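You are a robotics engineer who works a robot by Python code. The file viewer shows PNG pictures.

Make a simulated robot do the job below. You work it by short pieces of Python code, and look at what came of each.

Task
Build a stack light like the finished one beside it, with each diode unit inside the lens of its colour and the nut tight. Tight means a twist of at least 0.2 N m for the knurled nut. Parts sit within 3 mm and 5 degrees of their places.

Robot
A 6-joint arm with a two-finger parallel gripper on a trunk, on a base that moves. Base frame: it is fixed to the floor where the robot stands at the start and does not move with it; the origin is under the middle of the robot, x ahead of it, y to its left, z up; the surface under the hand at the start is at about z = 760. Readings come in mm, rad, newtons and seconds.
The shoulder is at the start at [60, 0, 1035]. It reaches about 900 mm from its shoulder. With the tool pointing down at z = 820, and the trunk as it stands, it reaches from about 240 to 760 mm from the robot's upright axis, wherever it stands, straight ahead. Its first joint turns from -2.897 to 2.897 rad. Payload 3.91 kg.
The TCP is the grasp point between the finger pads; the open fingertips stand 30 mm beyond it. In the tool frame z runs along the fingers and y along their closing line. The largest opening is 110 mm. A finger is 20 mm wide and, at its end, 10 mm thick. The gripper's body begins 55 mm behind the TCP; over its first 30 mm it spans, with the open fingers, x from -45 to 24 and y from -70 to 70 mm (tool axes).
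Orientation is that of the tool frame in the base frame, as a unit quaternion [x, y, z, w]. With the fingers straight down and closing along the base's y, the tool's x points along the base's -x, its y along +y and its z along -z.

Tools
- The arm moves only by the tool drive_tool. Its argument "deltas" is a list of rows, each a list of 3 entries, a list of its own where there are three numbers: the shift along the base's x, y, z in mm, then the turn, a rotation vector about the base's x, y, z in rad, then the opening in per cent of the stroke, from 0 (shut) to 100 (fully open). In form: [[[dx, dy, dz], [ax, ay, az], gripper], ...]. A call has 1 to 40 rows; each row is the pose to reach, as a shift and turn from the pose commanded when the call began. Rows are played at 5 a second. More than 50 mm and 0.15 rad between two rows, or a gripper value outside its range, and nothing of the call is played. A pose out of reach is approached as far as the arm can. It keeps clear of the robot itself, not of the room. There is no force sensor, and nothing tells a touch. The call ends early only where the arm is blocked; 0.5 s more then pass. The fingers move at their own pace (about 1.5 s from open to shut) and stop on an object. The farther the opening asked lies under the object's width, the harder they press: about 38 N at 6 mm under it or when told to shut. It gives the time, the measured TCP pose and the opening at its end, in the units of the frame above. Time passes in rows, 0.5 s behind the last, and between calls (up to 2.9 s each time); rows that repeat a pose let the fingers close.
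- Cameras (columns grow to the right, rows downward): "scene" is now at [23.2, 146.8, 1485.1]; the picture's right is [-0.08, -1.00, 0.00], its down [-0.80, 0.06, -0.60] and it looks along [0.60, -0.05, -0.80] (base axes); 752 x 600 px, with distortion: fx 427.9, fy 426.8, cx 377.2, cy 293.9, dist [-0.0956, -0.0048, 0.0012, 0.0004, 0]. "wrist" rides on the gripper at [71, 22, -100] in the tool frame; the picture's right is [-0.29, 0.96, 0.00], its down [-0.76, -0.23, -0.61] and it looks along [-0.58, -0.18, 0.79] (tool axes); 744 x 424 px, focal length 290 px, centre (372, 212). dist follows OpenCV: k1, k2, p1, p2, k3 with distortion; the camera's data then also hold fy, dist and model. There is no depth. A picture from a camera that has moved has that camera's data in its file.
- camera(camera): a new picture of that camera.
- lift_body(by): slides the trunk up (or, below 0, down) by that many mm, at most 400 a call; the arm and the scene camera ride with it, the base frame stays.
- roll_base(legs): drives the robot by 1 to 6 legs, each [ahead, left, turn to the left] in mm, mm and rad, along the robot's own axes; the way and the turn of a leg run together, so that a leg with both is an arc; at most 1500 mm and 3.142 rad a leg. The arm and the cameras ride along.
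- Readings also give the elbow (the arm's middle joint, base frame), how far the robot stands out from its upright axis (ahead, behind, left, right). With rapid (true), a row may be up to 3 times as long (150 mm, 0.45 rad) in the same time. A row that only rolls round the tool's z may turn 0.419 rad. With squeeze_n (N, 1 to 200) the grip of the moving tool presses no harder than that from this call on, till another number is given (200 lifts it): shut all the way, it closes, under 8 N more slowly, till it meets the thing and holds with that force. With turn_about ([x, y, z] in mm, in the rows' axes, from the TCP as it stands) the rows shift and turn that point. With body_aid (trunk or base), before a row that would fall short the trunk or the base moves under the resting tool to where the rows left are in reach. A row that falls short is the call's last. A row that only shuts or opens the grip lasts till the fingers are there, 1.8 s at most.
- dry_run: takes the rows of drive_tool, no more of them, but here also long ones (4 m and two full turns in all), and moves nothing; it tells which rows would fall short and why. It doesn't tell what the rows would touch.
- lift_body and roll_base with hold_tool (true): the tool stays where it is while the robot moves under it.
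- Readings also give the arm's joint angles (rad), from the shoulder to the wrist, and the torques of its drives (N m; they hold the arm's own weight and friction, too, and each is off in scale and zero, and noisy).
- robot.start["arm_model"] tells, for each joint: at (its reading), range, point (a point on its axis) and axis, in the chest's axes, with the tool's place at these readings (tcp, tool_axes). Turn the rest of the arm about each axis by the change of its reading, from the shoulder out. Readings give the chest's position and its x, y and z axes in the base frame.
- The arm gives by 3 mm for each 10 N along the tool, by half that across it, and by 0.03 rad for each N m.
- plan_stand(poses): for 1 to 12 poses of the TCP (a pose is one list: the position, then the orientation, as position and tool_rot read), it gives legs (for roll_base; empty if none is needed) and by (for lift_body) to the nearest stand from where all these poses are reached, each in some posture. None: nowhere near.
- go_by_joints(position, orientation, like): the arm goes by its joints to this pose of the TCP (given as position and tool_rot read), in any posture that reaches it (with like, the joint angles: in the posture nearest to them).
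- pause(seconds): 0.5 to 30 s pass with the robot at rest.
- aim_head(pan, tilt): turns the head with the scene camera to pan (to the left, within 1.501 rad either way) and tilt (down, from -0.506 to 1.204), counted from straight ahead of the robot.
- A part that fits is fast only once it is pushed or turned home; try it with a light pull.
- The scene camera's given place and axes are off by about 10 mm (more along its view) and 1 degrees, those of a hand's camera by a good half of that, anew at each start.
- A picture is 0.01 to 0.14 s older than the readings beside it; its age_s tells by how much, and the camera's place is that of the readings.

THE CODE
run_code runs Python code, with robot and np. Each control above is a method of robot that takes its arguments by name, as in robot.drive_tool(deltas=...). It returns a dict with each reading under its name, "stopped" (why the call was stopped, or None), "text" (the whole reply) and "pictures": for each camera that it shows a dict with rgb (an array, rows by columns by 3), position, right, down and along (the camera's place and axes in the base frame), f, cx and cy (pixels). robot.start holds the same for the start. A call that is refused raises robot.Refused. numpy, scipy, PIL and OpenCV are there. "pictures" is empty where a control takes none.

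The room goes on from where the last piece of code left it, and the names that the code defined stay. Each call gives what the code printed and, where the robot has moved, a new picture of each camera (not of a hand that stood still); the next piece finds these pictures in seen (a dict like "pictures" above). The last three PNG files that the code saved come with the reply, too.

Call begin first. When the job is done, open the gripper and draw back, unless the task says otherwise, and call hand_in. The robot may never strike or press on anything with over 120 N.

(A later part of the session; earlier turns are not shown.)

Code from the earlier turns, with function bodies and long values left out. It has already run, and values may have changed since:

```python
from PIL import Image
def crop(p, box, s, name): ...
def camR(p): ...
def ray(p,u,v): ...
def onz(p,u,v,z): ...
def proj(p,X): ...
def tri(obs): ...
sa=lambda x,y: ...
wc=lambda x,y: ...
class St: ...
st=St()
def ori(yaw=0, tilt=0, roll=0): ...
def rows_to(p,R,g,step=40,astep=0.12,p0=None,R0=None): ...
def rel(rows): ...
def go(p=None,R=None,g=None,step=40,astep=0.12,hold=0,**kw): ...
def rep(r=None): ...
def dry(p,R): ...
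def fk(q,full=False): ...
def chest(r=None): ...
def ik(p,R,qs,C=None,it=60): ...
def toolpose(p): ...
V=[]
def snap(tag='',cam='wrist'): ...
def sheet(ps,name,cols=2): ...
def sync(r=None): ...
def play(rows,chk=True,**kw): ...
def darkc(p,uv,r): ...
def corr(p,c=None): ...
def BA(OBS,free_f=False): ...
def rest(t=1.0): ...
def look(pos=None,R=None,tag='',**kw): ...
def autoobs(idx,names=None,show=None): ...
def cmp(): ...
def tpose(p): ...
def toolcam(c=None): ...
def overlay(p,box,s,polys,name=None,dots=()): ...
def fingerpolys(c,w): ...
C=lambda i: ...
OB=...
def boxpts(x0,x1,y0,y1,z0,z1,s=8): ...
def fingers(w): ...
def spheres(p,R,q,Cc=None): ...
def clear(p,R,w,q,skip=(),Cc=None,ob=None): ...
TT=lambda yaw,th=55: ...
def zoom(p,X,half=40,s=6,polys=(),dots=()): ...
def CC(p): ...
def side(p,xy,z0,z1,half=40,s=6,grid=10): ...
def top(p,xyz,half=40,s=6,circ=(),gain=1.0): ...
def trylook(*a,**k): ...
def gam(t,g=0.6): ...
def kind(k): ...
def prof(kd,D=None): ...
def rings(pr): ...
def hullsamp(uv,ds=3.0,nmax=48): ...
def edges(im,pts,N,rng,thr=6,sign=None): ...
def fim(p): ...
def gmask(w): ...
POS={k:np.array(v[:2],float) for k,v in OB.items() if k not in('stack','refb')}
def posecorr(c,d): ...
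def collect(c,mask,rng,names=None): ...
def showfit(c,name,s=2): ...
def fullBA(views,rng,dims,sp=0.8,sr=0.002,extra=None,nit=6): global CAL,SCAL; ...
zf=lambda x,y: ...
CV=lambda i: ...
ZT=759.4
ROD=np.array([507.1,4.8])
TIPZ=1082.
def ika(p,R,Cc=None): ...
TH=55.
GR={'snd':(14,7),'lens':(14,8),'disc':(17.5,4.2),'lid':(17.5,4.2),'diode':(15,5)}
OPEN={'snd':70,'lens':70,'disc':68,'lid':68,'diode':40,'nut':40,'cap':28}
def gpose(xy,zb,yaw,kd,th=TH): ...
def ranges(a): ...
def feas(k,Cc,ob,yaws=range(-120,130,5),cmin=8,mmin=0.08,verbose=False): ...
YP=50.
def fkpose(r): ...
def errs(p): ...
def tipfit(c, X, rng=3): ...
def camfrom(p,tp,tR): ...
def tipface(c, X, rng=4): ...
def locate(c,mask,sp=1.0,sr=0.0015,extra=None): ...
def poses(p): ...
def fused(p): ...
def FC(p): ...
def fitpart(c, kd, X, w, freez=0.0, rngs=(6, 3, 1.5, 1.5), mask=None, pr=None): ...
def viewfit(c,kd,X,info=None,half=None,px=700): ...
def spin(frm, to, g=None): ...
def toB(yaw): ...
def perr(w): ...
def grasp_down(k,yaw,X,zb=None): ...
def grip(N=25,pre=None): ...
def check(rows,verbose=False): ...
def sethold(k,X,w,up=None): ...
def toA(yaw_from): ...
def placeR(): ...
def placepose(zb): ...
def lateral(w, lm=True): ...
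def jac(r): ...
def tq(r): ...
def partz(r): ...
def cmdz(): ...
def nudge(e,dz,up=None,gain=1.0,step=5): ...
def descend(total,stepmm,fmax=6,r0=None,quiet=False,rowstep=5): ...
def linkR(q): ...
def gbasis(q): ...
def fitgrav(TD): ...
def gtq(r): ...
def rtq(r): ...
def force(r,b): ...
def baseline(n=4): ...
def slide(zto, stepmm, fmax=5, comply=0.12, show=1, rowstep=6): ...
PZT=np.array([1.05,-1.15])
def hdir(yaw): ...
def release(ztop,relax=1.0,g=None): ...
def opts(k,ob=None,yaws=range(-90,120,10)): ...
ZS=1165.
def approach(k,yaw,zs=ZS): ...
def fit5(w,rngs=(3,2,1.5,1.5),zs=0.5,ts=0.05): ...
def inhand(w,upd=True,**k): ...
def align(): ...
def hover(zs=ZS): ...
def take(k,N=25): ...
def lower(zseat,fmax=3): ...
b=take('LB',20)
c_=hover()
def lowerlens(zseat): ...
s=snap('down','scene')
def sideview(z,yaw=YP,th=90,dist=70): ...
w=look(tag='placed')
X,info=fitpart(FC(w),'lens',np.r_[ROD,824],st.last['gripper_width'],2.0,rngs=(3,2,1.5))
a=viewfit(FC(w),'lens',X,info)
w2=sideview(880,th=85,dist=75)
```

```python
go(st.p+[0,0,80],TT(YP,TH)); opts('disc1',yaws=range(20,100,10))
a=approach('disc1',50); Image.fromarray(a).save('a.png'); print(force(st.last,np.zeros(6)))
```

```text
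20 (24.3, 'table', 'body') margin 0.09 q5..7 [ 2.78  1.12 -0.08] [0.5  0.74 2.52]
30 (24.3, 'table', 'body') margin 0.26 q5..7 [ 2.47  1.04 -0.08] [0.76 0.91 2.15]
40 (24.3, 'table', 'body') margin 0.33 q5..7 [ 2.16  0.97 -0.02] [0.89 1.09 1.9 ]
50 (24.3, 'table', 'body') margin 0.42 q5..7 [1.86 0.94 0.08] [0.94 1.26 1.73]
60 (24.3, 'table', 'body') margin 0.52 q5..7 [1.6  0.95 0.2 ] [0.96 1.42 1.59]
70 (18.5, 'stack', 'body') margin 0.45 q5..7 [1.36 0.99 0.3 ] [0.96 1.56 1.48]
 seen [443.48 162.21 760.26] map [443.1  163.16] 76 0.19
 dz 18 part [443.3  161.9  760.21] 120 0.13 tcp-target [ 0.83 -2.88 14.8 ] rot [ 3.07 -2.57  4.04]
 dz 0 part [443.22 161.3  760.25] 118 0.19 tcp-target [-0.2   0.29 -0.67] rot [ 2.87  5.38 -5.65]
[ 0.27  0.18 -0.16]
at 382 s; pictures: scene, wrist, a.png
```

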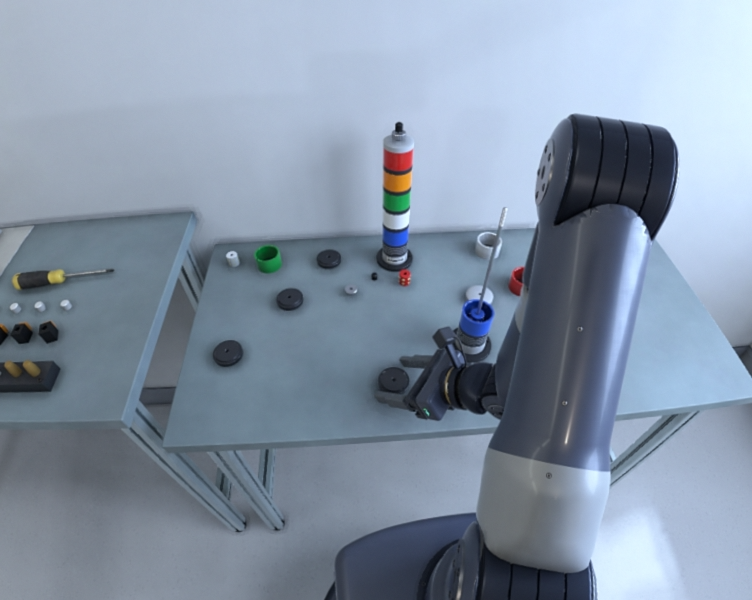

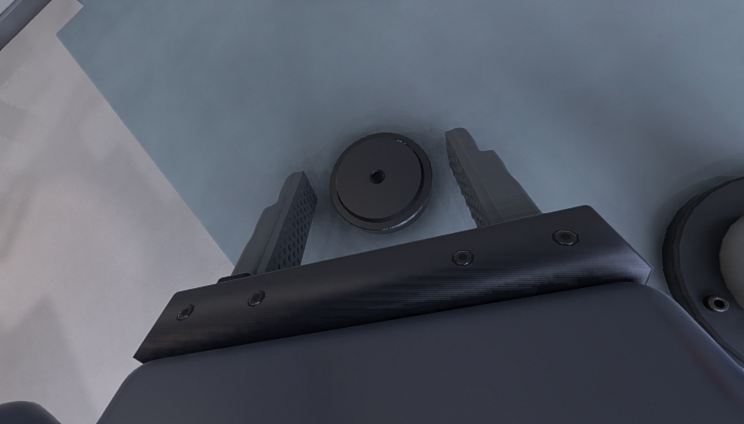

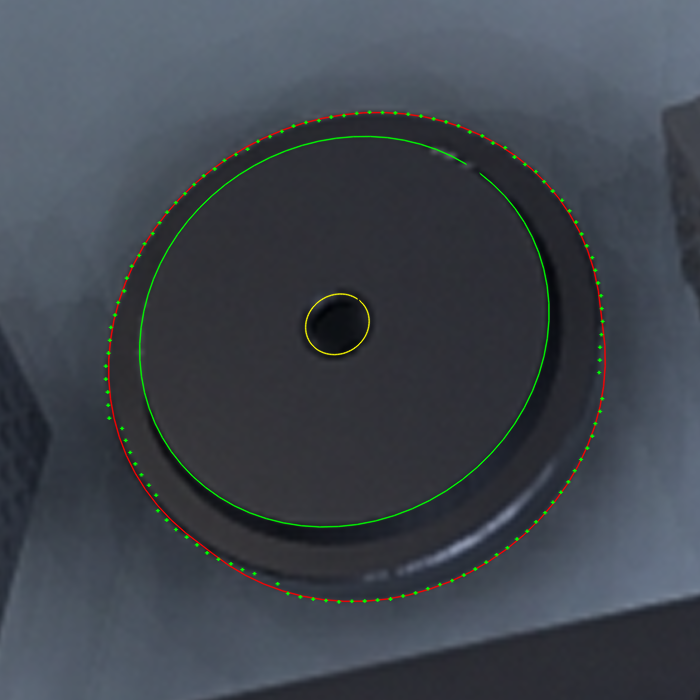

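```python
GR['disc']=(17.5,5.2); GR['lid']=(17.5,5.2)
def relook(k,dz=0,dxy=(0,0)):
    w=look(st.p+np.r_[dxy,dz]); st.lw=w['i']; X,info=fitpart(FC(w),kind(k),np.r_[st.X[:2],ZT],st.last['gripper_width'],1.0,rngs=(3,2,1.5)); st.X=X
    tp,tR=fused(w); print(' part',X,'tcp above part',tp[2]-X[2],'corner',(tp+tR.apply([-10,0,30]))[2]-X[2],'h',(X-tp)@(tR.apply([0,0,1])*[1,1,0])/np.sin(np.radians(TH)))
relook('disc1',1.5)
b=take('disc1',25); c_=hover(); sheet([b,c_],'a.png')
```

```text
part [443.04 162.26 760.6 ] tcp above part 30.025115713048194 corner 4.592152058959755 h 17.935706734840306
 hold [-14.24   0.01  31.96]
 width 54.5
 fit5 X [-14.72   0.28  32.01] lean -0.7 deg shift [-0.43  0.27  0.13] n 147 mad 0.06
 fit5 X [-14.76   0.27  32.29] lean 0.4 deg shift [-0.07 -0.01  0.24] n 148 mad 0.04
 fit5 X [-14.8    0.26  32.37] lean 0.1 deg shift [-0.05 -0.01  0.06] n 149 mad 0.05
 lateral [-0.3   3.06] by source [[0.0, 3.1], [-0.0, 3.1], [-0.2, 2.7], [-0.5, 3.4]] z 1099.3 tilt [-9.05  5.14]
 lateral [ 0.63 -0.88] by source [[0.6, -0.4], [0.1, -0.3], [0.3, -1.8], [1.2, -0.2]] z 1092.8 tilt [1.02 3.44]
 lateral [-0.46 -0.47] by source [[0.8, 0.1], [-0.7, -0.7], [-1.2, -0.6], [0.4, -0.3]] z 1087.9 tilt [-0.21 -6.87]
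 lateral [ 0.24 -0.29] by source [[-0.9, -0.3], [0.6, -0.6], [-0.2, -0.6], [0.4, 0.1]] z 1086.0 tilt [ 0.65 -5.73]
at 404 s; pictures: scene, wrist, a.png
```

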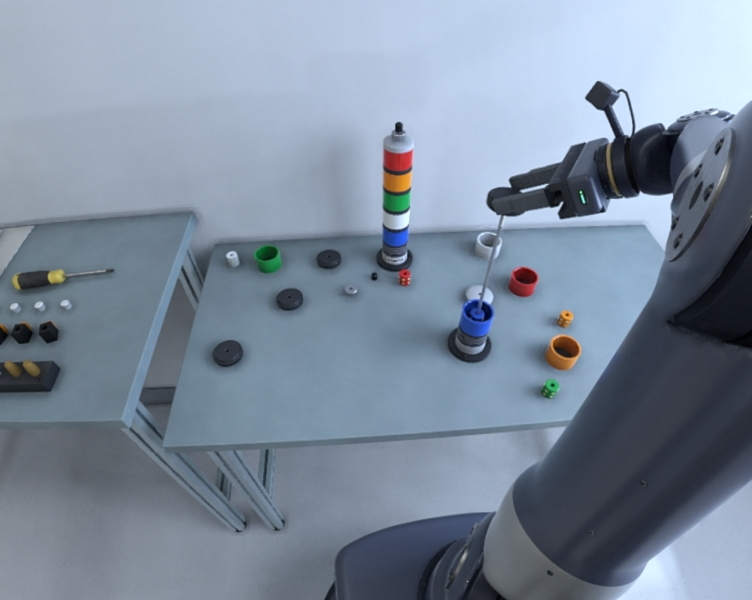

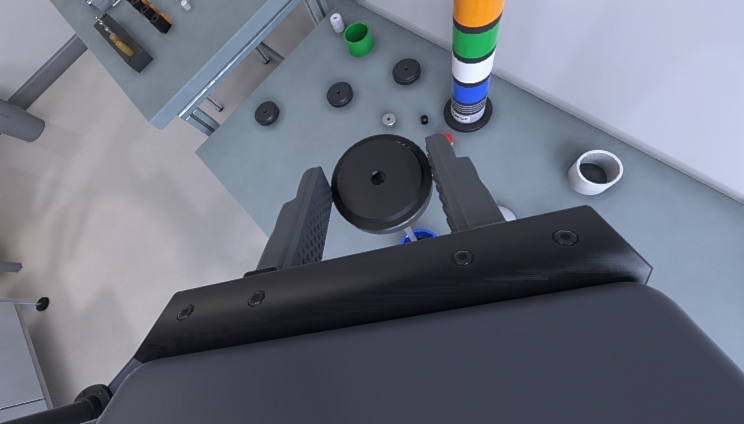

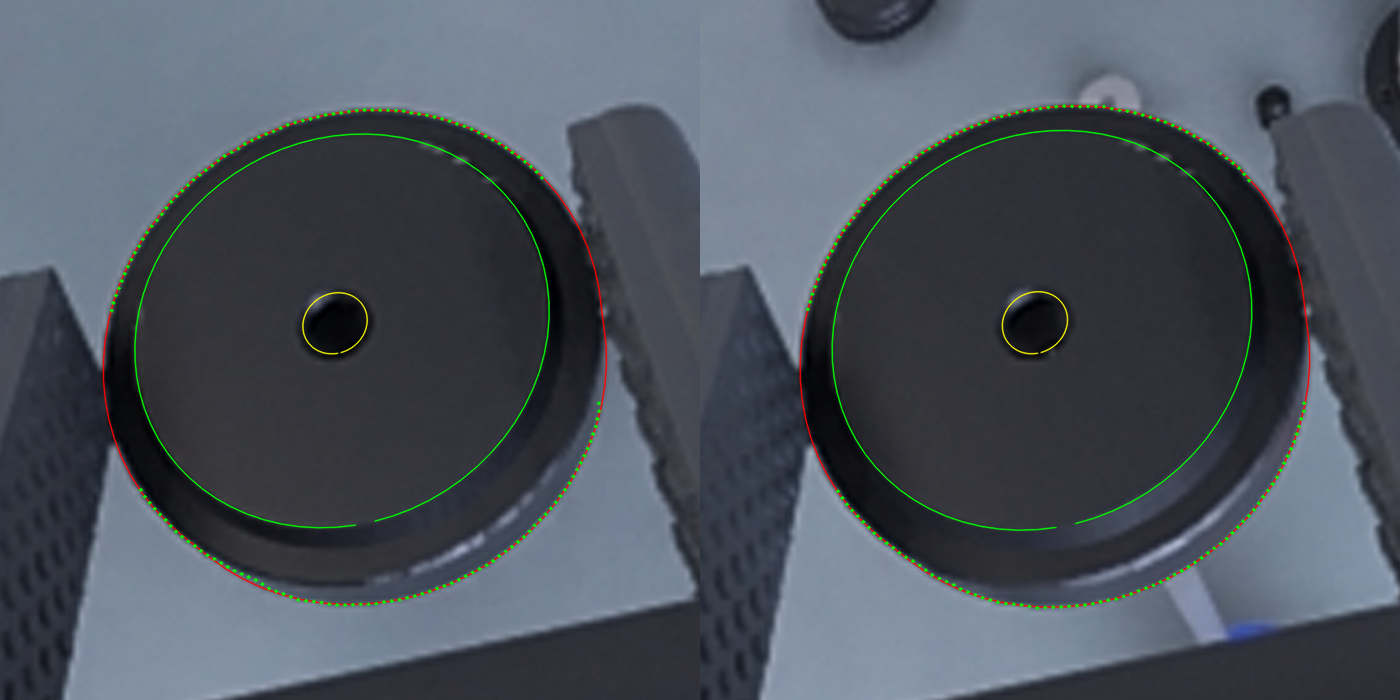

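```python
def thread():
    hit=slide(TIPZ-8,2,fmax=5,show=2)
    if hit:
        go(st.p+[0,0,8]); raise RuntimeError('met the tip')
thread()
hit,z=lower(857.2,fmax=5); a=inhand(V[-1],upd=False); s=snap('down','scene')
sheet([a,zoom(s,np.r_[ROD,850],44,8)],'a.png')
```

```text
cmd 1081.0 z 1082.5 xy [ 0.45 -1.63] F [-1.42 -0.66  1.15]
  cmd 1077.0 z 1078.6 xy [ 1.66 -1.2 ] F [-0.95  0.83  0.65]
  cmd 1074.0 z 1075.9 xy [ 0.86 -0.92] F [-1.46  0.47  0.58]
  cmd 1060.0 z 1061.8 xy [ 1.22 -0.68] F [-1.8   1.93  0.52]
  cmd 1000.0 z 1000.5 xy [ 0.63 -1.55] F [-0.29 -0.18  0.36]
  cmd 940.0 z 941.9 xy [ 1.06 -1.11] F [-0.51  0.53 -0.2 ]
  cmd 880.0 z 880.5 xy [ 1.57 -0.48] F [-0.89  0.14  0.15]
  cmd 862.2 z 862.9 xy [ 0.37 -0.48] F [0.06 0.2  0.58]
  cmd 859.2 z 861.1 xy [ 0.9  -0.95] F [0.36 0.26 0.23]
  cmd 856.2 z 858.1 xy [ 1.18 -1.86] F [-0.78  2.81  0.62]
  cmd 854.2 z 856.9 xy [ 1.53 -1.26] F [-0.11 -1.54  4.68]
  cmd 853.2 z 857.1 xy [ 1.58 -1.3 ] F [ 0.51 -0.96  7.74]
 contact True z 856.9 expected 857.2
 fit5 X [-14.85   0.31  32.27] lean -0.5 deg shift [-0.01  0.05 -0.05] n 137 mad 0.08
at 430 s; pictures: scene, wrist, a.png
```

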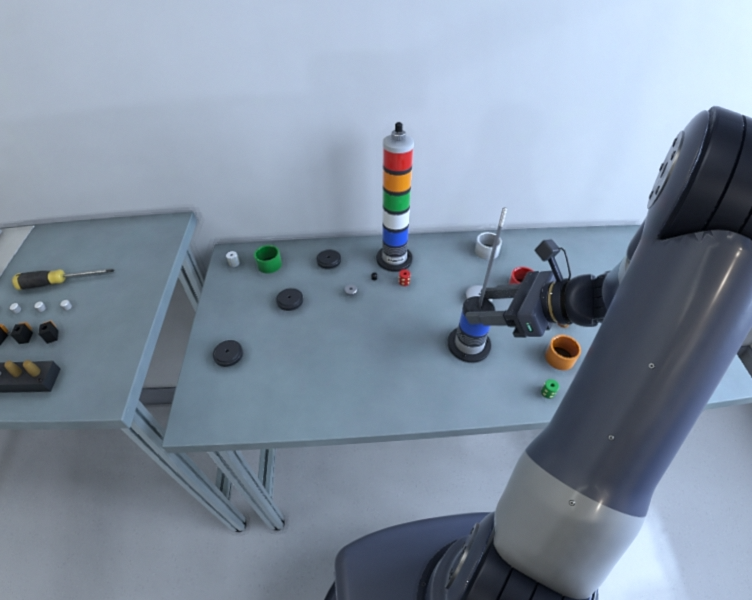

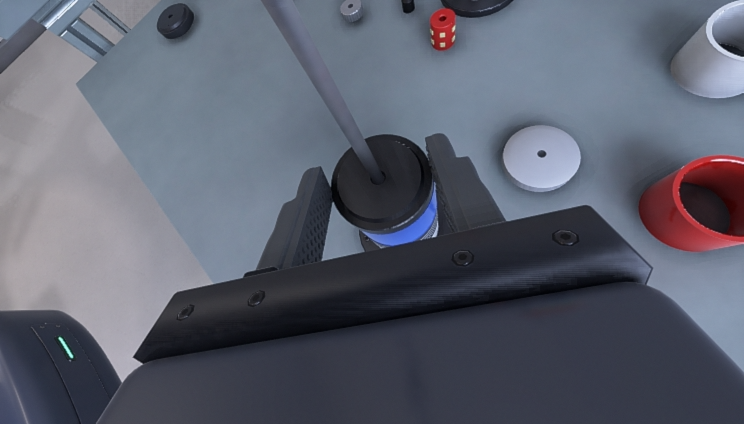

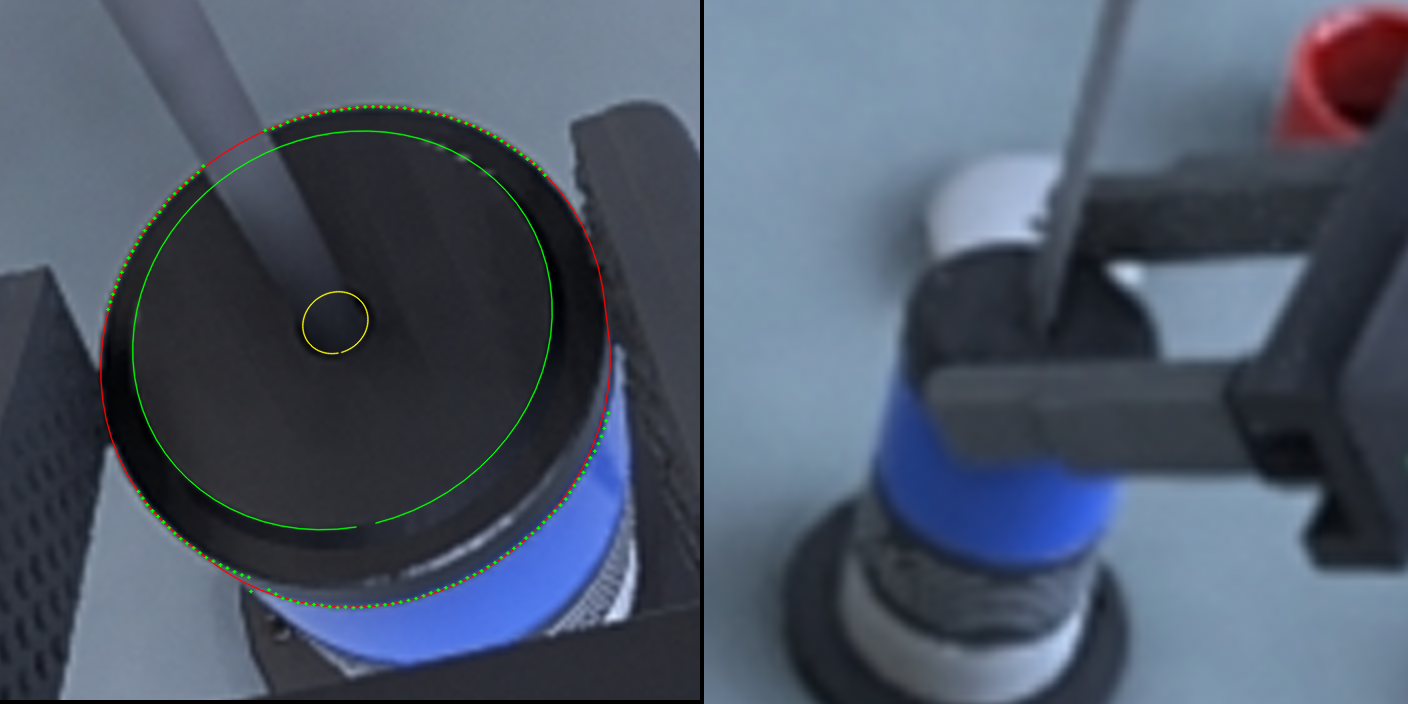

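```python
release(873,relax=2); go(st.p+[0,0,30]); w2=sideview(880,th=88,dist=75)
Image.fromarray(side(w2,ROD,790,895,45,6.6)).save('a.png')
go(st.p+[0,0,80],TT(YP,TH)); opts('dW',yaws=range(-30,90,5))
```

```text
at 439 s; pictures: scene, wrist, a.png
```

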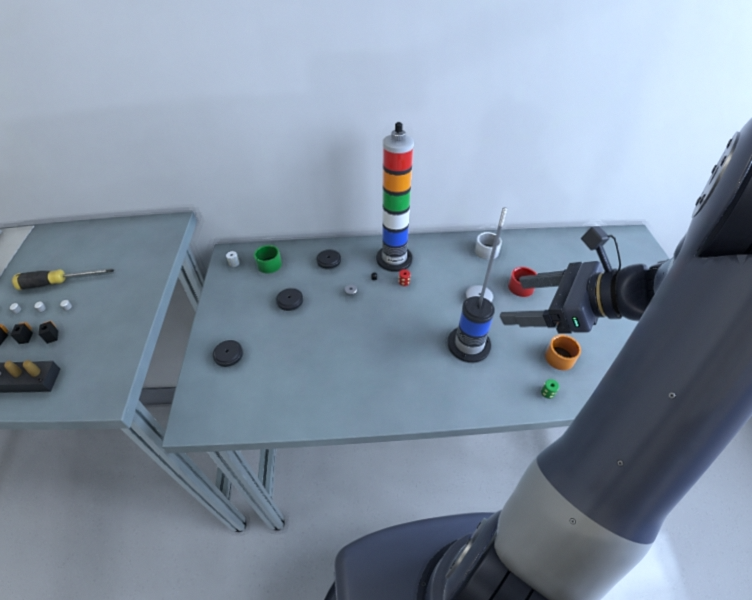

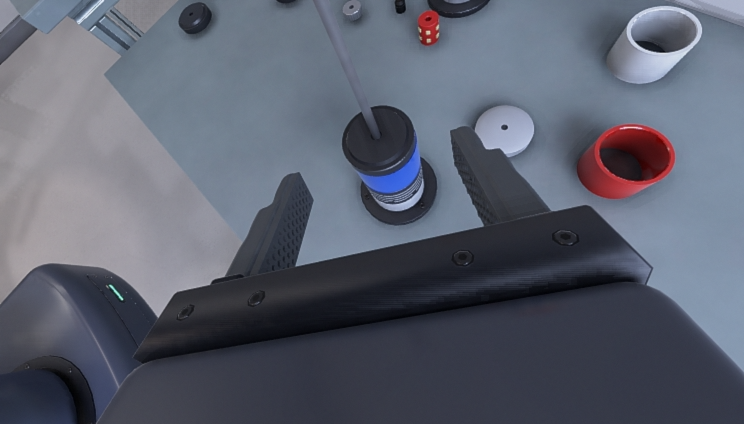

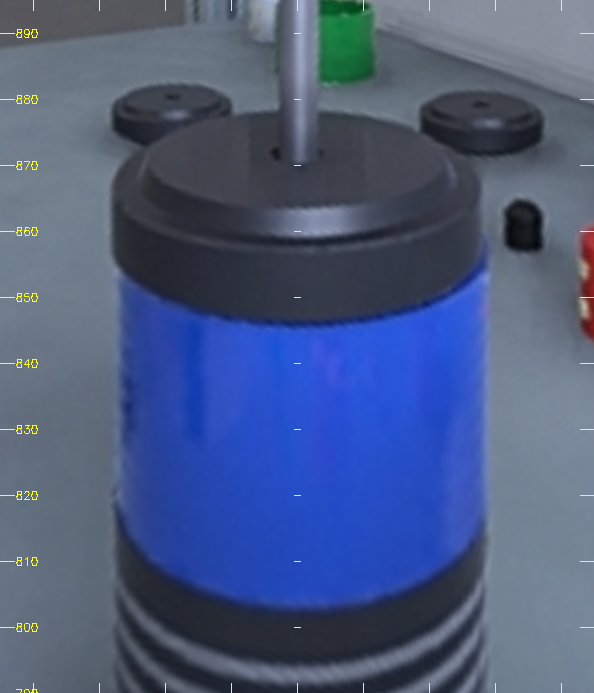

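```python
for yaw in (-15,-5,5,10,15,20):
    for dz in (0,60,150,250,390):
        p,R=gpose(POS['dW'],ZT+dz,yaw,'diode'); sol=[(q,m) for q,m in ika(p,R) if q[5]>0]
        print(yaw,dz,[(q.round(2).tolist(),round(m,2),clear(p,R,44,q,('dW','table'))[:2]) for q,m in sol])
```

```text
-15 0 [([-0.65, 1.55, 0.0, 0.29, -1.0, 0.88, -1.73], np.float64(0.26), [(13.7, 'table2', 'arm3'), (15.5, 'LG', 'fing')])]
-15 60 [([-0.65, 1.43, 0.0, 0.34, -0.95, 0.92, -1.79], np.float64(0.31), [(19.4, 'table2', 'body'), (36.4, 'LG', 'fing')])]
-15 150 [([-0.65, 1.32, 0.0, 0.3, -0.87, 1.01, -1.94], np.float64(0.27), [(43.0, 'table2', 'body'), (57.7, 'wall', 'fing')])]
-15 250 [([-0.65, 1.33, 0.0, -0.02, -0.76, 1.22, -2.19], np.float64(-0.05), [(57.7, 'wall', 'fing'), (136.9, 'table2', 'body')])]
-15 390 []
-5 0 [([-0.62, 1.44, 0.0, 0.52, -1.07, 0.65, -1.72], np.float64(0.49), [(14.7, 'LG', 'fing'), (25.1, 'table', 'body')])]
-5 60 [([-0.62, 1.33, 0.0, 0.56, -0.99, 0.69, -1.82], np.float64(0.52), [(36.2, 'table2', 'body'), (37.2, 'LG', 'fing')])]
-5 150 [([-0.62, 1.21, 0.0, 0.53, -0.86, 0.78, -2.0], np.float64(0.49), [(51.6, 'table2', 'body'), (63.1, 'wall', 'fing')])]
-5 250 [([-0.62, 1.14, 0.0, 0.36, -0.71, 0.95, -2.22], np.float64(0.32), [(63.1, 'wall', 'fing'), (139.9, 'table2', 'body')])]
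-5 390 []
5 0 [([-0.58, 1.38, 0.0, 0.66, -1.12, 0.44, -1.77], np.float64(0.62), [(11.9, 'LG', 'fing'), (25.1, 'table', 'body')])]
5 60 [([-0.58, 1.27, 0.0, 0.69, -0.98, 0.48, -1.92], np.float64(0.65), [(39.0, 'LG', 'fing'), (49.9, 'table2', 'body')])]
5 150 [([-0.58, 1.14, 0.0, 0.66, -0.78, 0.58, -2.15], np.float64(0.63), [(59.2, 'wall', 'fing'), (63.5, 'table2', 'body')])]
5 250 [([-0.58, 1.06, 0.0, 0.52, -0.6, 0.75, -2.38], np.float64(0.49), [(59.2, 'wall', 'fing'), (141.0, 'table2', 'fing')])]
5 390 []
10 0 [([-0.56, 1.36, 0.0, 0.7, -1.12, 0.34, -1.82], np.float64(0.67), [(9.5, 'LG', 'fing'), (25.1, 'table', 'body')])]
10 60 [([-0.56, 1.25, 0.0, 0.73, -0.94, 0.38, -2.01], np.float64(0.7), [(40.3, 'LG', 'fing'), (54.7, 'table2', 'body')])]
10 150 [([-0.56, 1.12, 0.0, 0.71, -0.7, 0.49, -2.28], np.float64(0.68), [(56.6, 'wall', 'fing'), (70.6, 'table2', 'body')])]
10 250 [([-0.56, 1.03, 0.0, 0.57, -0.51, 0.68, -2.51], np.float64(0.49), [(56.6, 'wall', 'fing'), (141.0, 'table2', 'fing')])]
10 390 []
15 0 [([-0.53, 1.34, 0.0, 0.74, -1.08, 0.25, -1.91], np.float64(0.7), [(6.6, 'LG', 'fing'), (25.1, 'table', 'body')])]
15 60 [([-0.53, 1.23, 0.0, 0.77, -0.85, 0.29, -2.16], np.float64(0.73), [(41.8, 'LG', 'fing'), (54.2, 'wall', 'fing')])]
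15 150 [([-0.53, 1.1, 0.0, 0.74, -0.57, 0.41, -2.45], np.float64(0.55), [(54.2, 'wall', 'fing'), (78.2, 'table2', 'body')])]
15 250 [([-0.53, 1.01, 0.0, 0.61, -0.39, 0.61, -2.66], np.float64(0.34), [(54.2, 'wall', 'fing'), (141.2, 'table2', 'fing')])]
15 390 [([-0.53, 1.1, 0.0, 0.02, -0.25, 1.09, -2.87], np.float64(-0.02), [(54.2, 'wall', 'fing'), (242.1, 'rod', 'arm20')])]
20 0 [([-0.51, 1.33, 0.0, 0.76, -0.94, 0.16, -2.12], np.float64(0.72), [(3.4, 'LG', 'fing'), (25.1, 'table', 'body')])]
20 60 [([-0.51, 1.22, 0.0, 0.79, -0.64, 0.22, -2.43], np.float64(0.58), [(43.3, 'LG', 'fing'), (52.0, 'wall', 'fing')])]
20 150 [([-0.51, 1.09, 0.0, 0.76, -0.38, 0.35, -2.7], np.float64(0.31), [(52.0, 'wall', 'fing'), (84.4, 'table2', 'fing')])]
20 250 [([-0.51, 1.0, 0.0, 0.64, -0.24, 0.57, -2.85], np.float64(0.15), [(52.0, 'wall', 'fing'), (141.5, 'table2', 'fing')])]
20 390 [([-0.51, 1.06, 0.0, 0.09, -0.15, 1.04, -2.98], np.float64(0.03), [(52.0, 'wall', 'fing'), (239.4, 'rod', 'arm20')])]
at 439 s; pictures: none, as the robot has not moved
```

```python
def approach(k,yaw,zs=ZS,via=None):
    kd=kind(k); p,R=gpose(POS[k],ZT,yaw,kd); st.skip=()
    if via is None:
        if st.p[2]<zs-1: go([st.p[0],st.p[1],zs])
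        go([p[0],p[1],zs],R,g=OPEN[kd])
    else:
        for v in via: go(v,R,g=OPEN[kd])
    w=look(p+[0,0,60],R,'pick'); st.lw=w['i']
    c=FC(w); X,info=fitpart(c,kd,np.r_[POS[k],ZT],st.last['gripper_width'],0.7,rngs=(4,3,1.5,1.5)); print(' seen',X,'map',POS[k],info['n'],info['mad'])
    if np.linalg.norm(X[:2]-POS[k])>4: Image.fromarray(viewfit(c,kd,X,info)).save('a.png'); raise RuntimeError('part not where expected')
    X,c,info=grasp_down(k,yaw,X); st.X=X
    return viewfit(c,kd,X,info)
go([st.p[0],st.p[1],ZS]); toB(-5); go([520,330,1100],TT(-20,TH))
a=approach('dW',-5,via=[[650,430,1000],[770,470,900]]); Image.fromarray(a).save('a.png'); print(force(st.last,np.zeros(6)))
```

```text
seen [803.6  474.06 759.91] map [802.45 474.39] 60 0.45
 dz 18 part [801.81 473.74 761.02] 74 0.2 tcp-target [ 0.92  0.3  17.13] rot [-0.52 -1.95 -0.58]
 dz 0 part [801.5  474.16 760.92] 87 0.13 tcp-target [ 0.32  0.04 -0.6 ] rot [-1.07 -2.29 -0.15]
[-0.06  0.02  0.24]
at 463 s; pictures: scene, wrist, a.png
```

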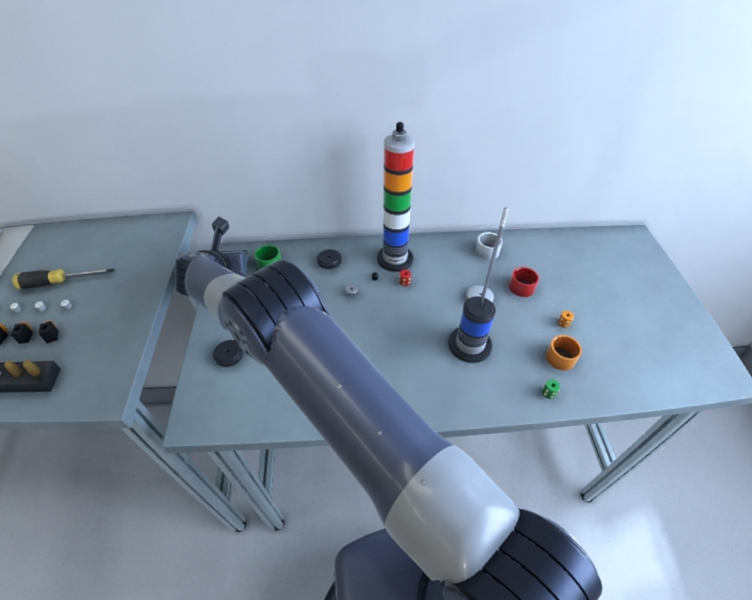

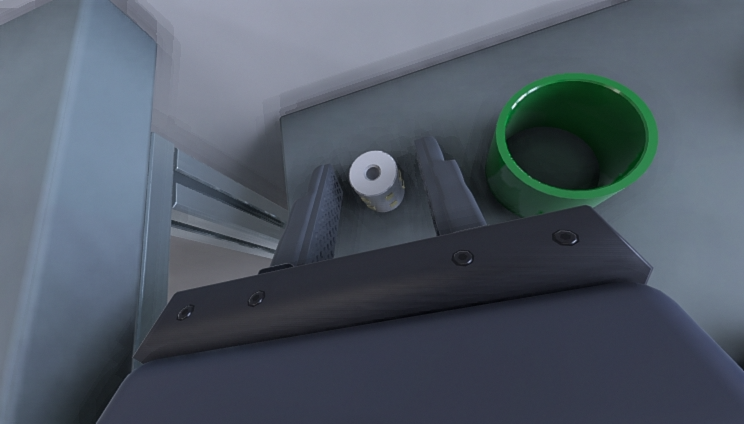

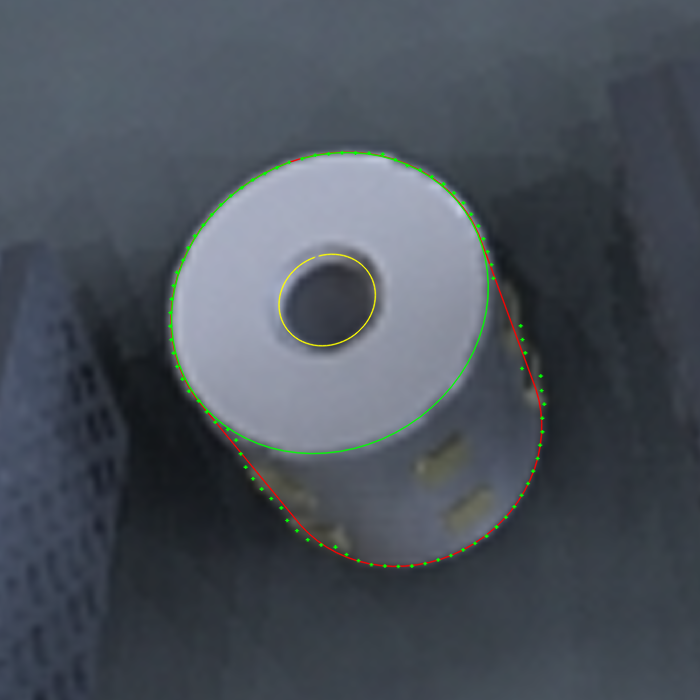

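```python
b=take('dW',25)
go([770,470,900],step=25); go([650,430,1000],step=30); go([520,330,1100],TT(-20,TH),step=30); toA(-20)
c_=hover(); sheet([b,c_],'a.png')
```

```text
hold [-14.8    0.04  28.21]
 width 22.6
 fit5 X [-15.14   0.46  27.86] lean 0.2 deg shift [-0.37  0.42 -0.39] n 53 mad 0.07
 fit5 X [-15.17   0.29  27.88] lean -1.0 deg shift [ 0.11 -0.18  0.21] n 55 mad 0.13
 fit5 X [-15.2    0.31  27.92] lean -0.0 deg shift [-0.03  0.02  0.05] n 56 mad 0.17
 lateral [0.86 2.09] by source [[1.4, 1.3], [1.3, 1.2], [1.1, 2.8], [0.4, 1.8]] z 1098.7 tilt [-4.59  3.16]
 lateral [-0.91  0.13] by source [[1.0, -0.5], [-2.2, -0.2], [-0.5, 0.7], [-0.7, -0.3]] z 1092.6 tilt [4.85 1.72]
 lateral [ 0.02 -0.35] by source [[1.2, -0.4], [-0.5, 0.2], [0.2, -0.1], [0.1, -0.9]] z 1087.4 tilt [-2.76  2.71]
at 495 s; pictures: scene, wrist, a.png
```

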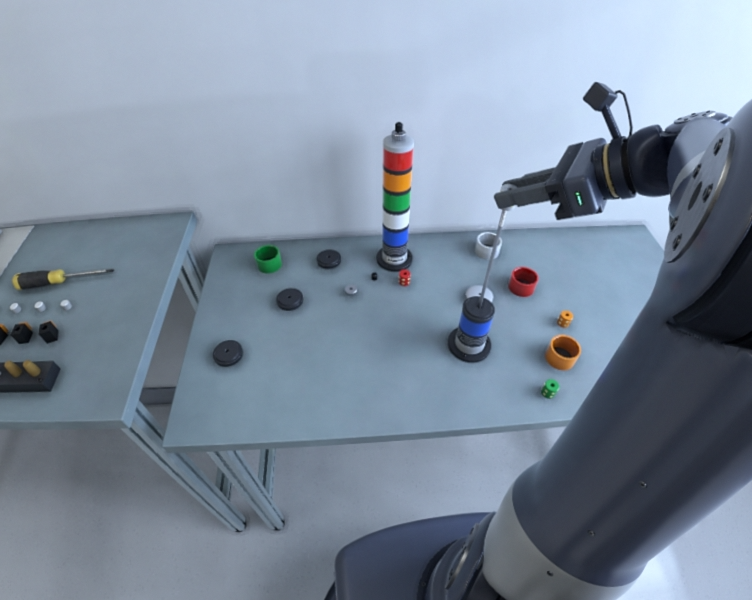

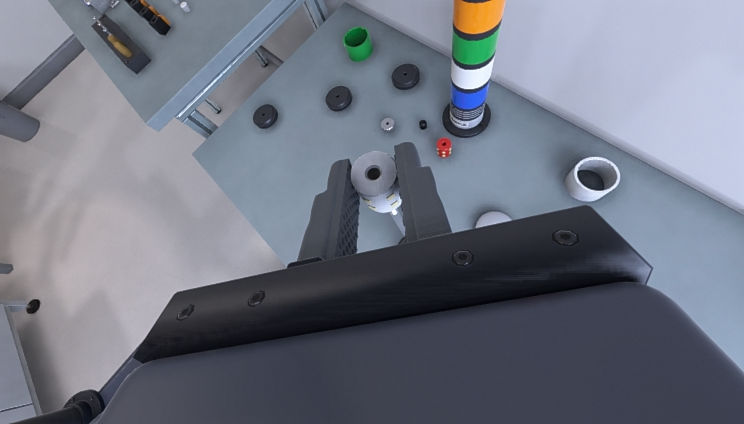

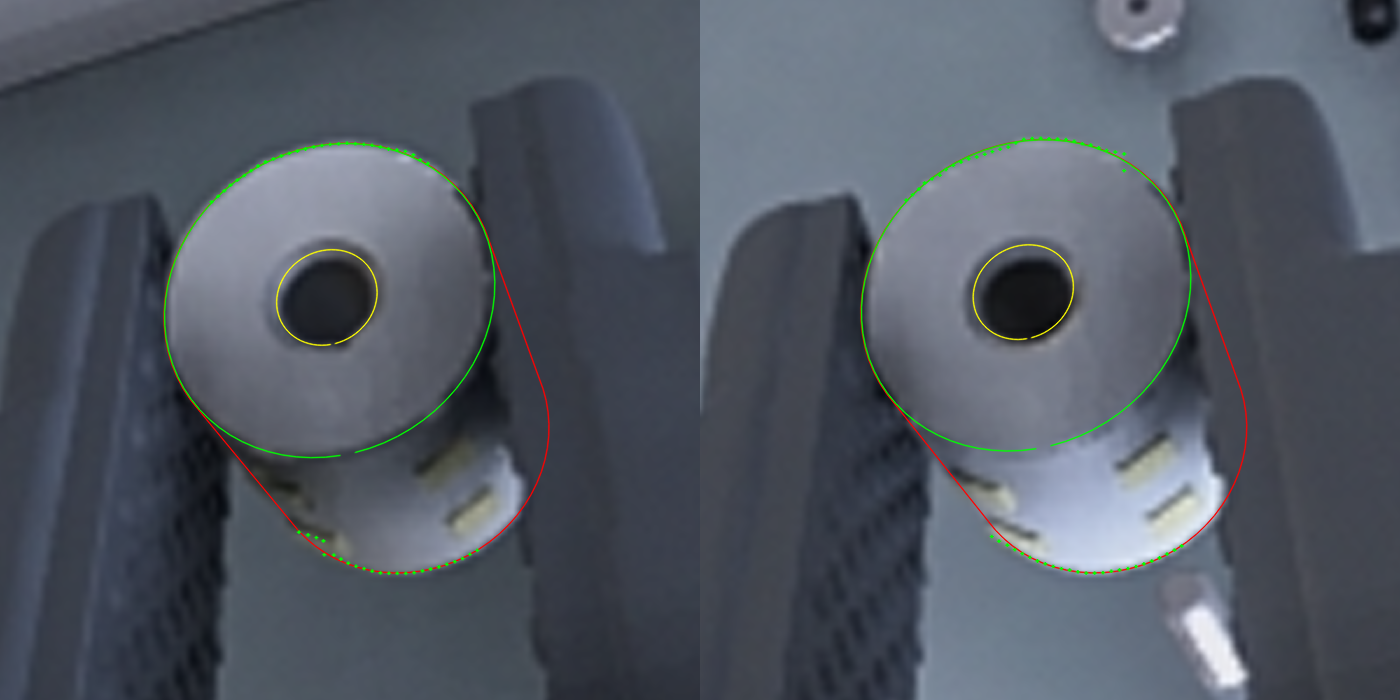

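```python
thread(); hit,z=lower(873); assert hit and abs(z-873)<2.5
release(901); w=look(tag='placed'); Image.fromarray(zoom(w,np.r_[ROD,880],70,5)).save('a.png')
GR['lens']=(14,17); opts('LW',yaws=range(-10,60,5))
```

```text
cmd 1082.5 z 1083.2 xy [ 0.41 -1.44] F [-1.16  0.3   1.09]
  cmd 1078.5 z 1080.0 xy [ 0.79 -1.61] F [-4.14  1.26  1.44]
  cmd 1074.5 z 1075.1 xy [ 0.25 -1.65] F [ 0.18 -0.06 -0.39]
  cmd 1059.0 z 1059.6 xy [ 0.4  -0.48] F [-0.05 -0.2  -0.07]
  cmd 1048.0 z 1048.8 xy [ 1.37 -1.05] F [-0.7  -0.07 -0.57]
  cmd 988.0 z 988.6 xy [ 1.08 -1.71] F [-1.3   0.37  0.57]
  cmd 928.0 z 928.6 xy [ 0.43 -0.99] F [-1.08 -0.61  0.49]
  cmd 878.0 z 878.1 xy [ 0.54 -0.47] F [-1.44 -0.06  0.64]
  cmd 875.0 z 876.0 xy [ 0.98 -1.97] F [-1.65  0.42  0.72]
  cmd 872.0 z 874.2 xy [ 1.11 -1.33] F [-1.89  0.39  6.36]
 contact True z 874.3 expected 873.0
0 (6.9, 'LR', 'body') margin 0.43 q5..7 [1.85 0.36 1.02] [0.46 0.85 2.57]
5 (8.1, 'LR', 'body') margin 0.54 q5..7 [1.69 0.43 1.11] [0.55 0.92 2.46]
10 (9.4, 'LR', 'body') margin 0.63 q5..7 [1.56 0.52 1.18] [0.63 1.   2.36]
15 (10.2, 'LR', 'body') margin 0.57 q5..7 [1.45 0.6  1.22] [0.69 1.08 2.28]
20 (10.4, 'LR', 'body') margin 0.49 q5..7 [1.36 0.69 1.25] [0.74 1.18 2.22]
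25 (9.9, 'LR', 'body') margin 0.39 q5..7 [1.28 0.78 1.27] [0.78 1.28 2.17]
30 (8.6, 'LR', 'body') margin 0.26 q5..7 [1.22 0.87 1.29] [0.82 1.39 2.14]
35 (7.2, 'LR', 'body') margin 0.07 q5..7 [1.16 0.97 1.3 ] [0.85 1.52 2.15]
at 523 s; pictures: scene, wrist, a.png
```

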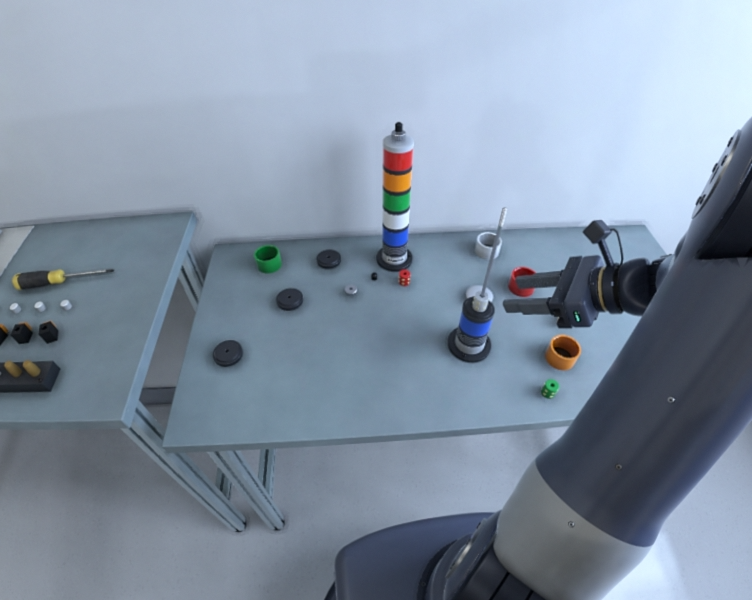

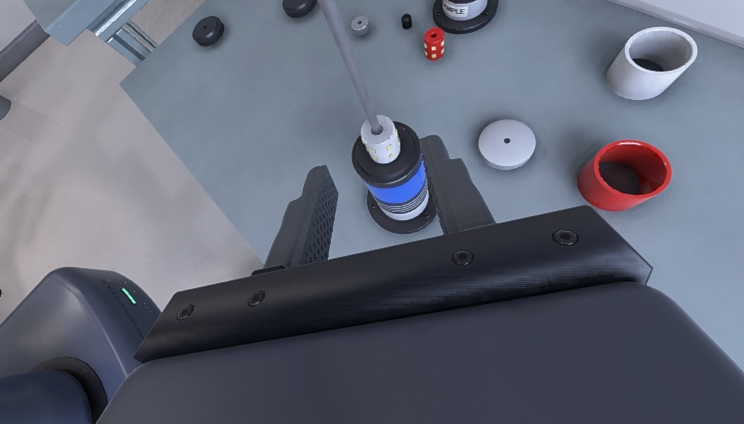

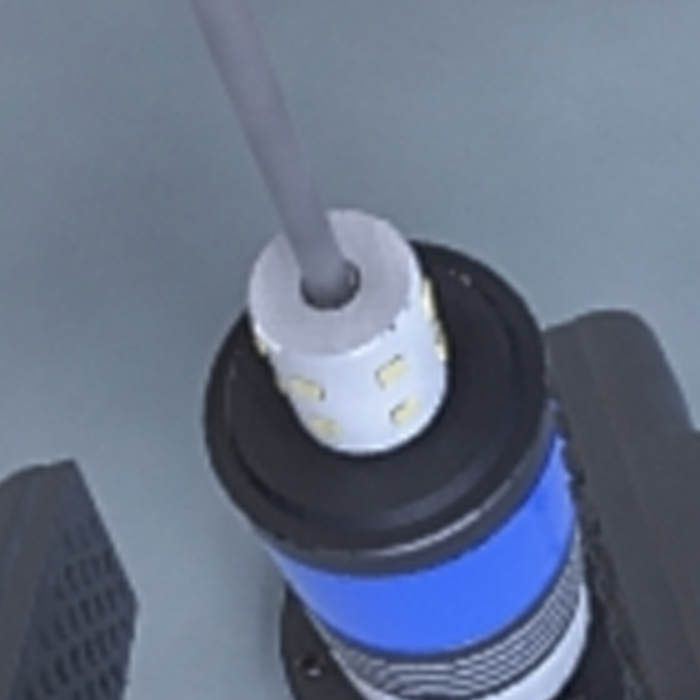

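```python
st.minclr=6
a=approach('LW',20,zs=1130); F=force(st.last,np.zeros(6)); print(F); assert np.linalg.norm(F)<2.5
b=take('LW',22); st.minclr=8; GR['lens']=(14,8)
go([st.p[0],st.p[1],1000],step=30); go([660,-130,ZS],step=30)
c_=hover(); sheet([a,b,c_],'a.png')
```

```text
seen [ 761.28 -111.46  760.5 ] map [ 759.26 -109.66] 78 0.26
 dz 18 part [ 760.02 -112.55  761.98] 94 0.07 tcp-target [-0.75  3.36 16.59] rot [-2.99 -0.37  2.91]
 dz 0 part [ 760.06 -112.45  762.13] 102 0.08 tcp-target [-0.1  -0.49  1.02] rot [-2.78  0.47 -4.88]
[-0.24  0.08  0.2 ]
 hold [-25.1   -0.59  35.05]
 width 54.8
 fit5 X [-24.9    0.32  34.98] lean 0.3 deg shift [ 0.15  0.91 -0.14] n 105 mad 0.07
 fit5 X [-24.68   0.33  35.27] lean -0.7 deg shift [0.33 0.01 0.46] n 19 mad 0.48
 fit5 X [-23.69   0.37  36.69] lean -0.1 deg shift [1.02 0.04 1.45] n 21 mad 0.70
 lateral [1.87 0.12] by source [[1.4, 1.9], [2.3, -0.3], [1.9, -0.0], [1.6, 0.5]] z 1097.6 tilt [1.   3.16]
 lateral [ 0.91 -0.35] by source [[0.8, -0.4], [0.4, -0.7], [1.5, 0.1], [0.6, -0.6]] z 1092.2 tilt [0.32 3.36]
 lateral [1.1 0.6] by source [[1.1, 1.5], [1.4, -0.2], [1.1, 0.7], [0.9, 0.9]] z 1087.3 tilt [0.82 3.73]
 lateral [0.24 0.86] by source [[-0.2, 1.3], [0.3, 0.7], [0.4, 1.2], [0.1, 0.6]] z 1086.9 tilt [0.31 3.26]
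 lateral [-0.51  0.05] by source [[-0.9, 2.2], [-1.2, -0.5], [-0.2, 0.2], [-0.5, 0.2]] z 1085.6 tilt [0.79 2.73]
at 557 s; pictures: scene, wrist, a.png
```

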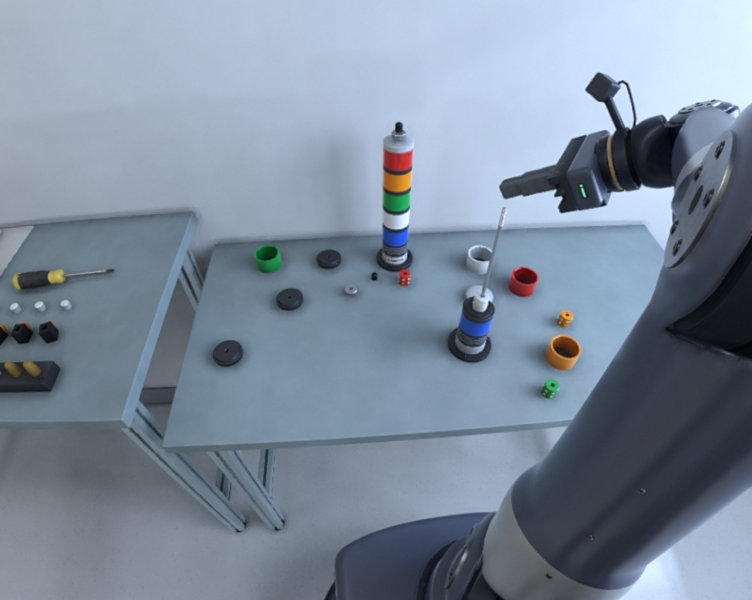

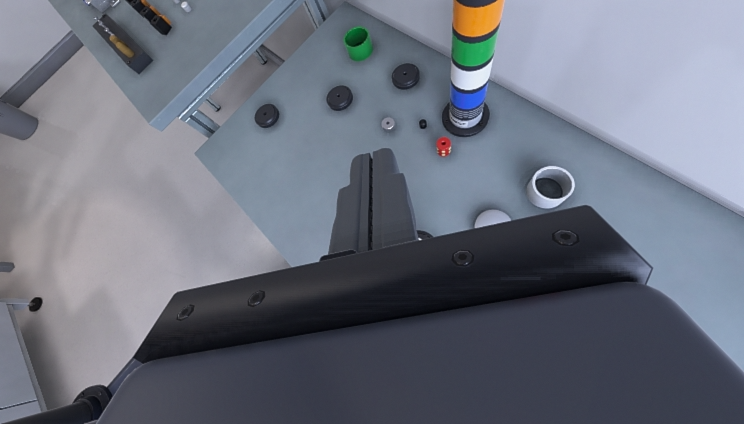

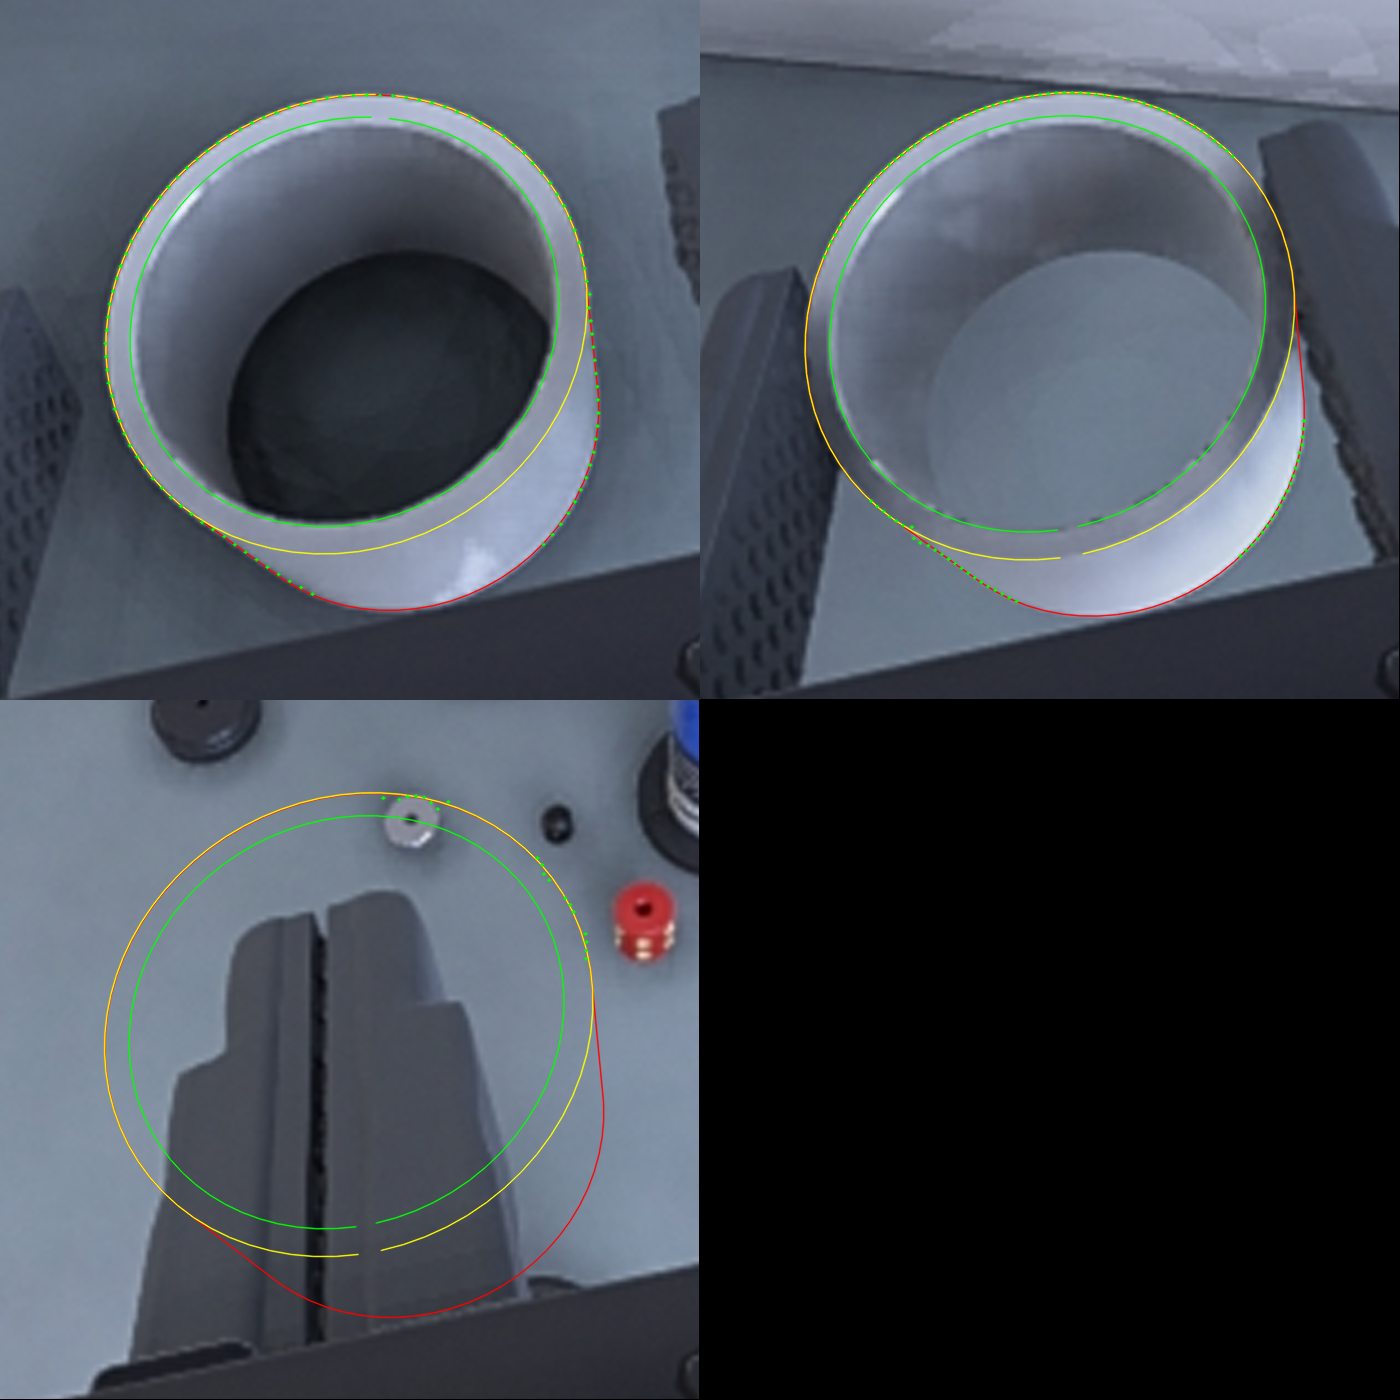

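```python
print([(p['i'],p['tag'],p['rd']['time_s'],p['rd']['gripper_width']) for p in V[-9:]])
st.held=None; st.skip=(); st.chkheld=True
LOG=[]
def play(rows,chk=True,**kw):
    if chk: check(rows)
    for i in range(0,len(rows),40):
        ch=rows[i:i+40]
        r=robot.drive_tool(deltas=rel(ch),**kw); st.last=r; LOG.append({k:v for k,v in r.items() if k not in('pictures','text')})
        st.p,st.R,st.g=np.array(ch[-1][0]),ch[-1][1],ch[-1][2]
        if r['stopped'] or 'out of reach' in r['text']:
            print('STOPPED',r['text']); sync(r); raise RuntimeError('stopped')
        if st.held and st.g==0 and st.held.get('w') and r['gripper_width']<st.held['w']-3:
            print(r['text']); raise RuntimeError('grip lost')
    return r
s=snap('drop','scene'); xy=onz(CC(s),479,251,795); print(xy)
POS['LW']=xy[:2]; OB['LW']=(*xy[:2],32,796)
st.skip=('rod',); go(st.p+[0,0,45],g=OPEN['lens']); st.skip=()
go([640,-130,1130],TT(40,TH)); w=look([660,-125,900],TT(40,TH),'drop')
c=FC(w); X,info=fitpart(c,'lens',np.r_[POS['LW'],ZT],st.last['gripper_width'],1,rngs=(8,5,3,1.5)); print(X,info['mad'])
POS['LW']=X[:2]; OB['LW']=(*X[:2],28,796)
Image.fromarray(viewfit(c,'lens',X,info)).save('a.png'); showfit(c,'b.png'); showfit(CC(s),'c.png');
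```

```text
[(121, 'pick', 532.8, 76.7), (122, 'pick', 534.6, 76.7), (123, 'held', 539.2, 54.8), (124, '', 547.2, 0.0), (125, '', 550.8, 0.0), (126, '', 552.6, 0.0), (127, '', 554.3, 0.0), (128, '', 555.8, 0.0), (129, '', 557.2, 0.0)]
[727.28 -77.47 795.  ]
[716.58 -78.27 762.12] 0.19
at 563 s; pictures: scene, wrist, a.png, b.png, c.png
```

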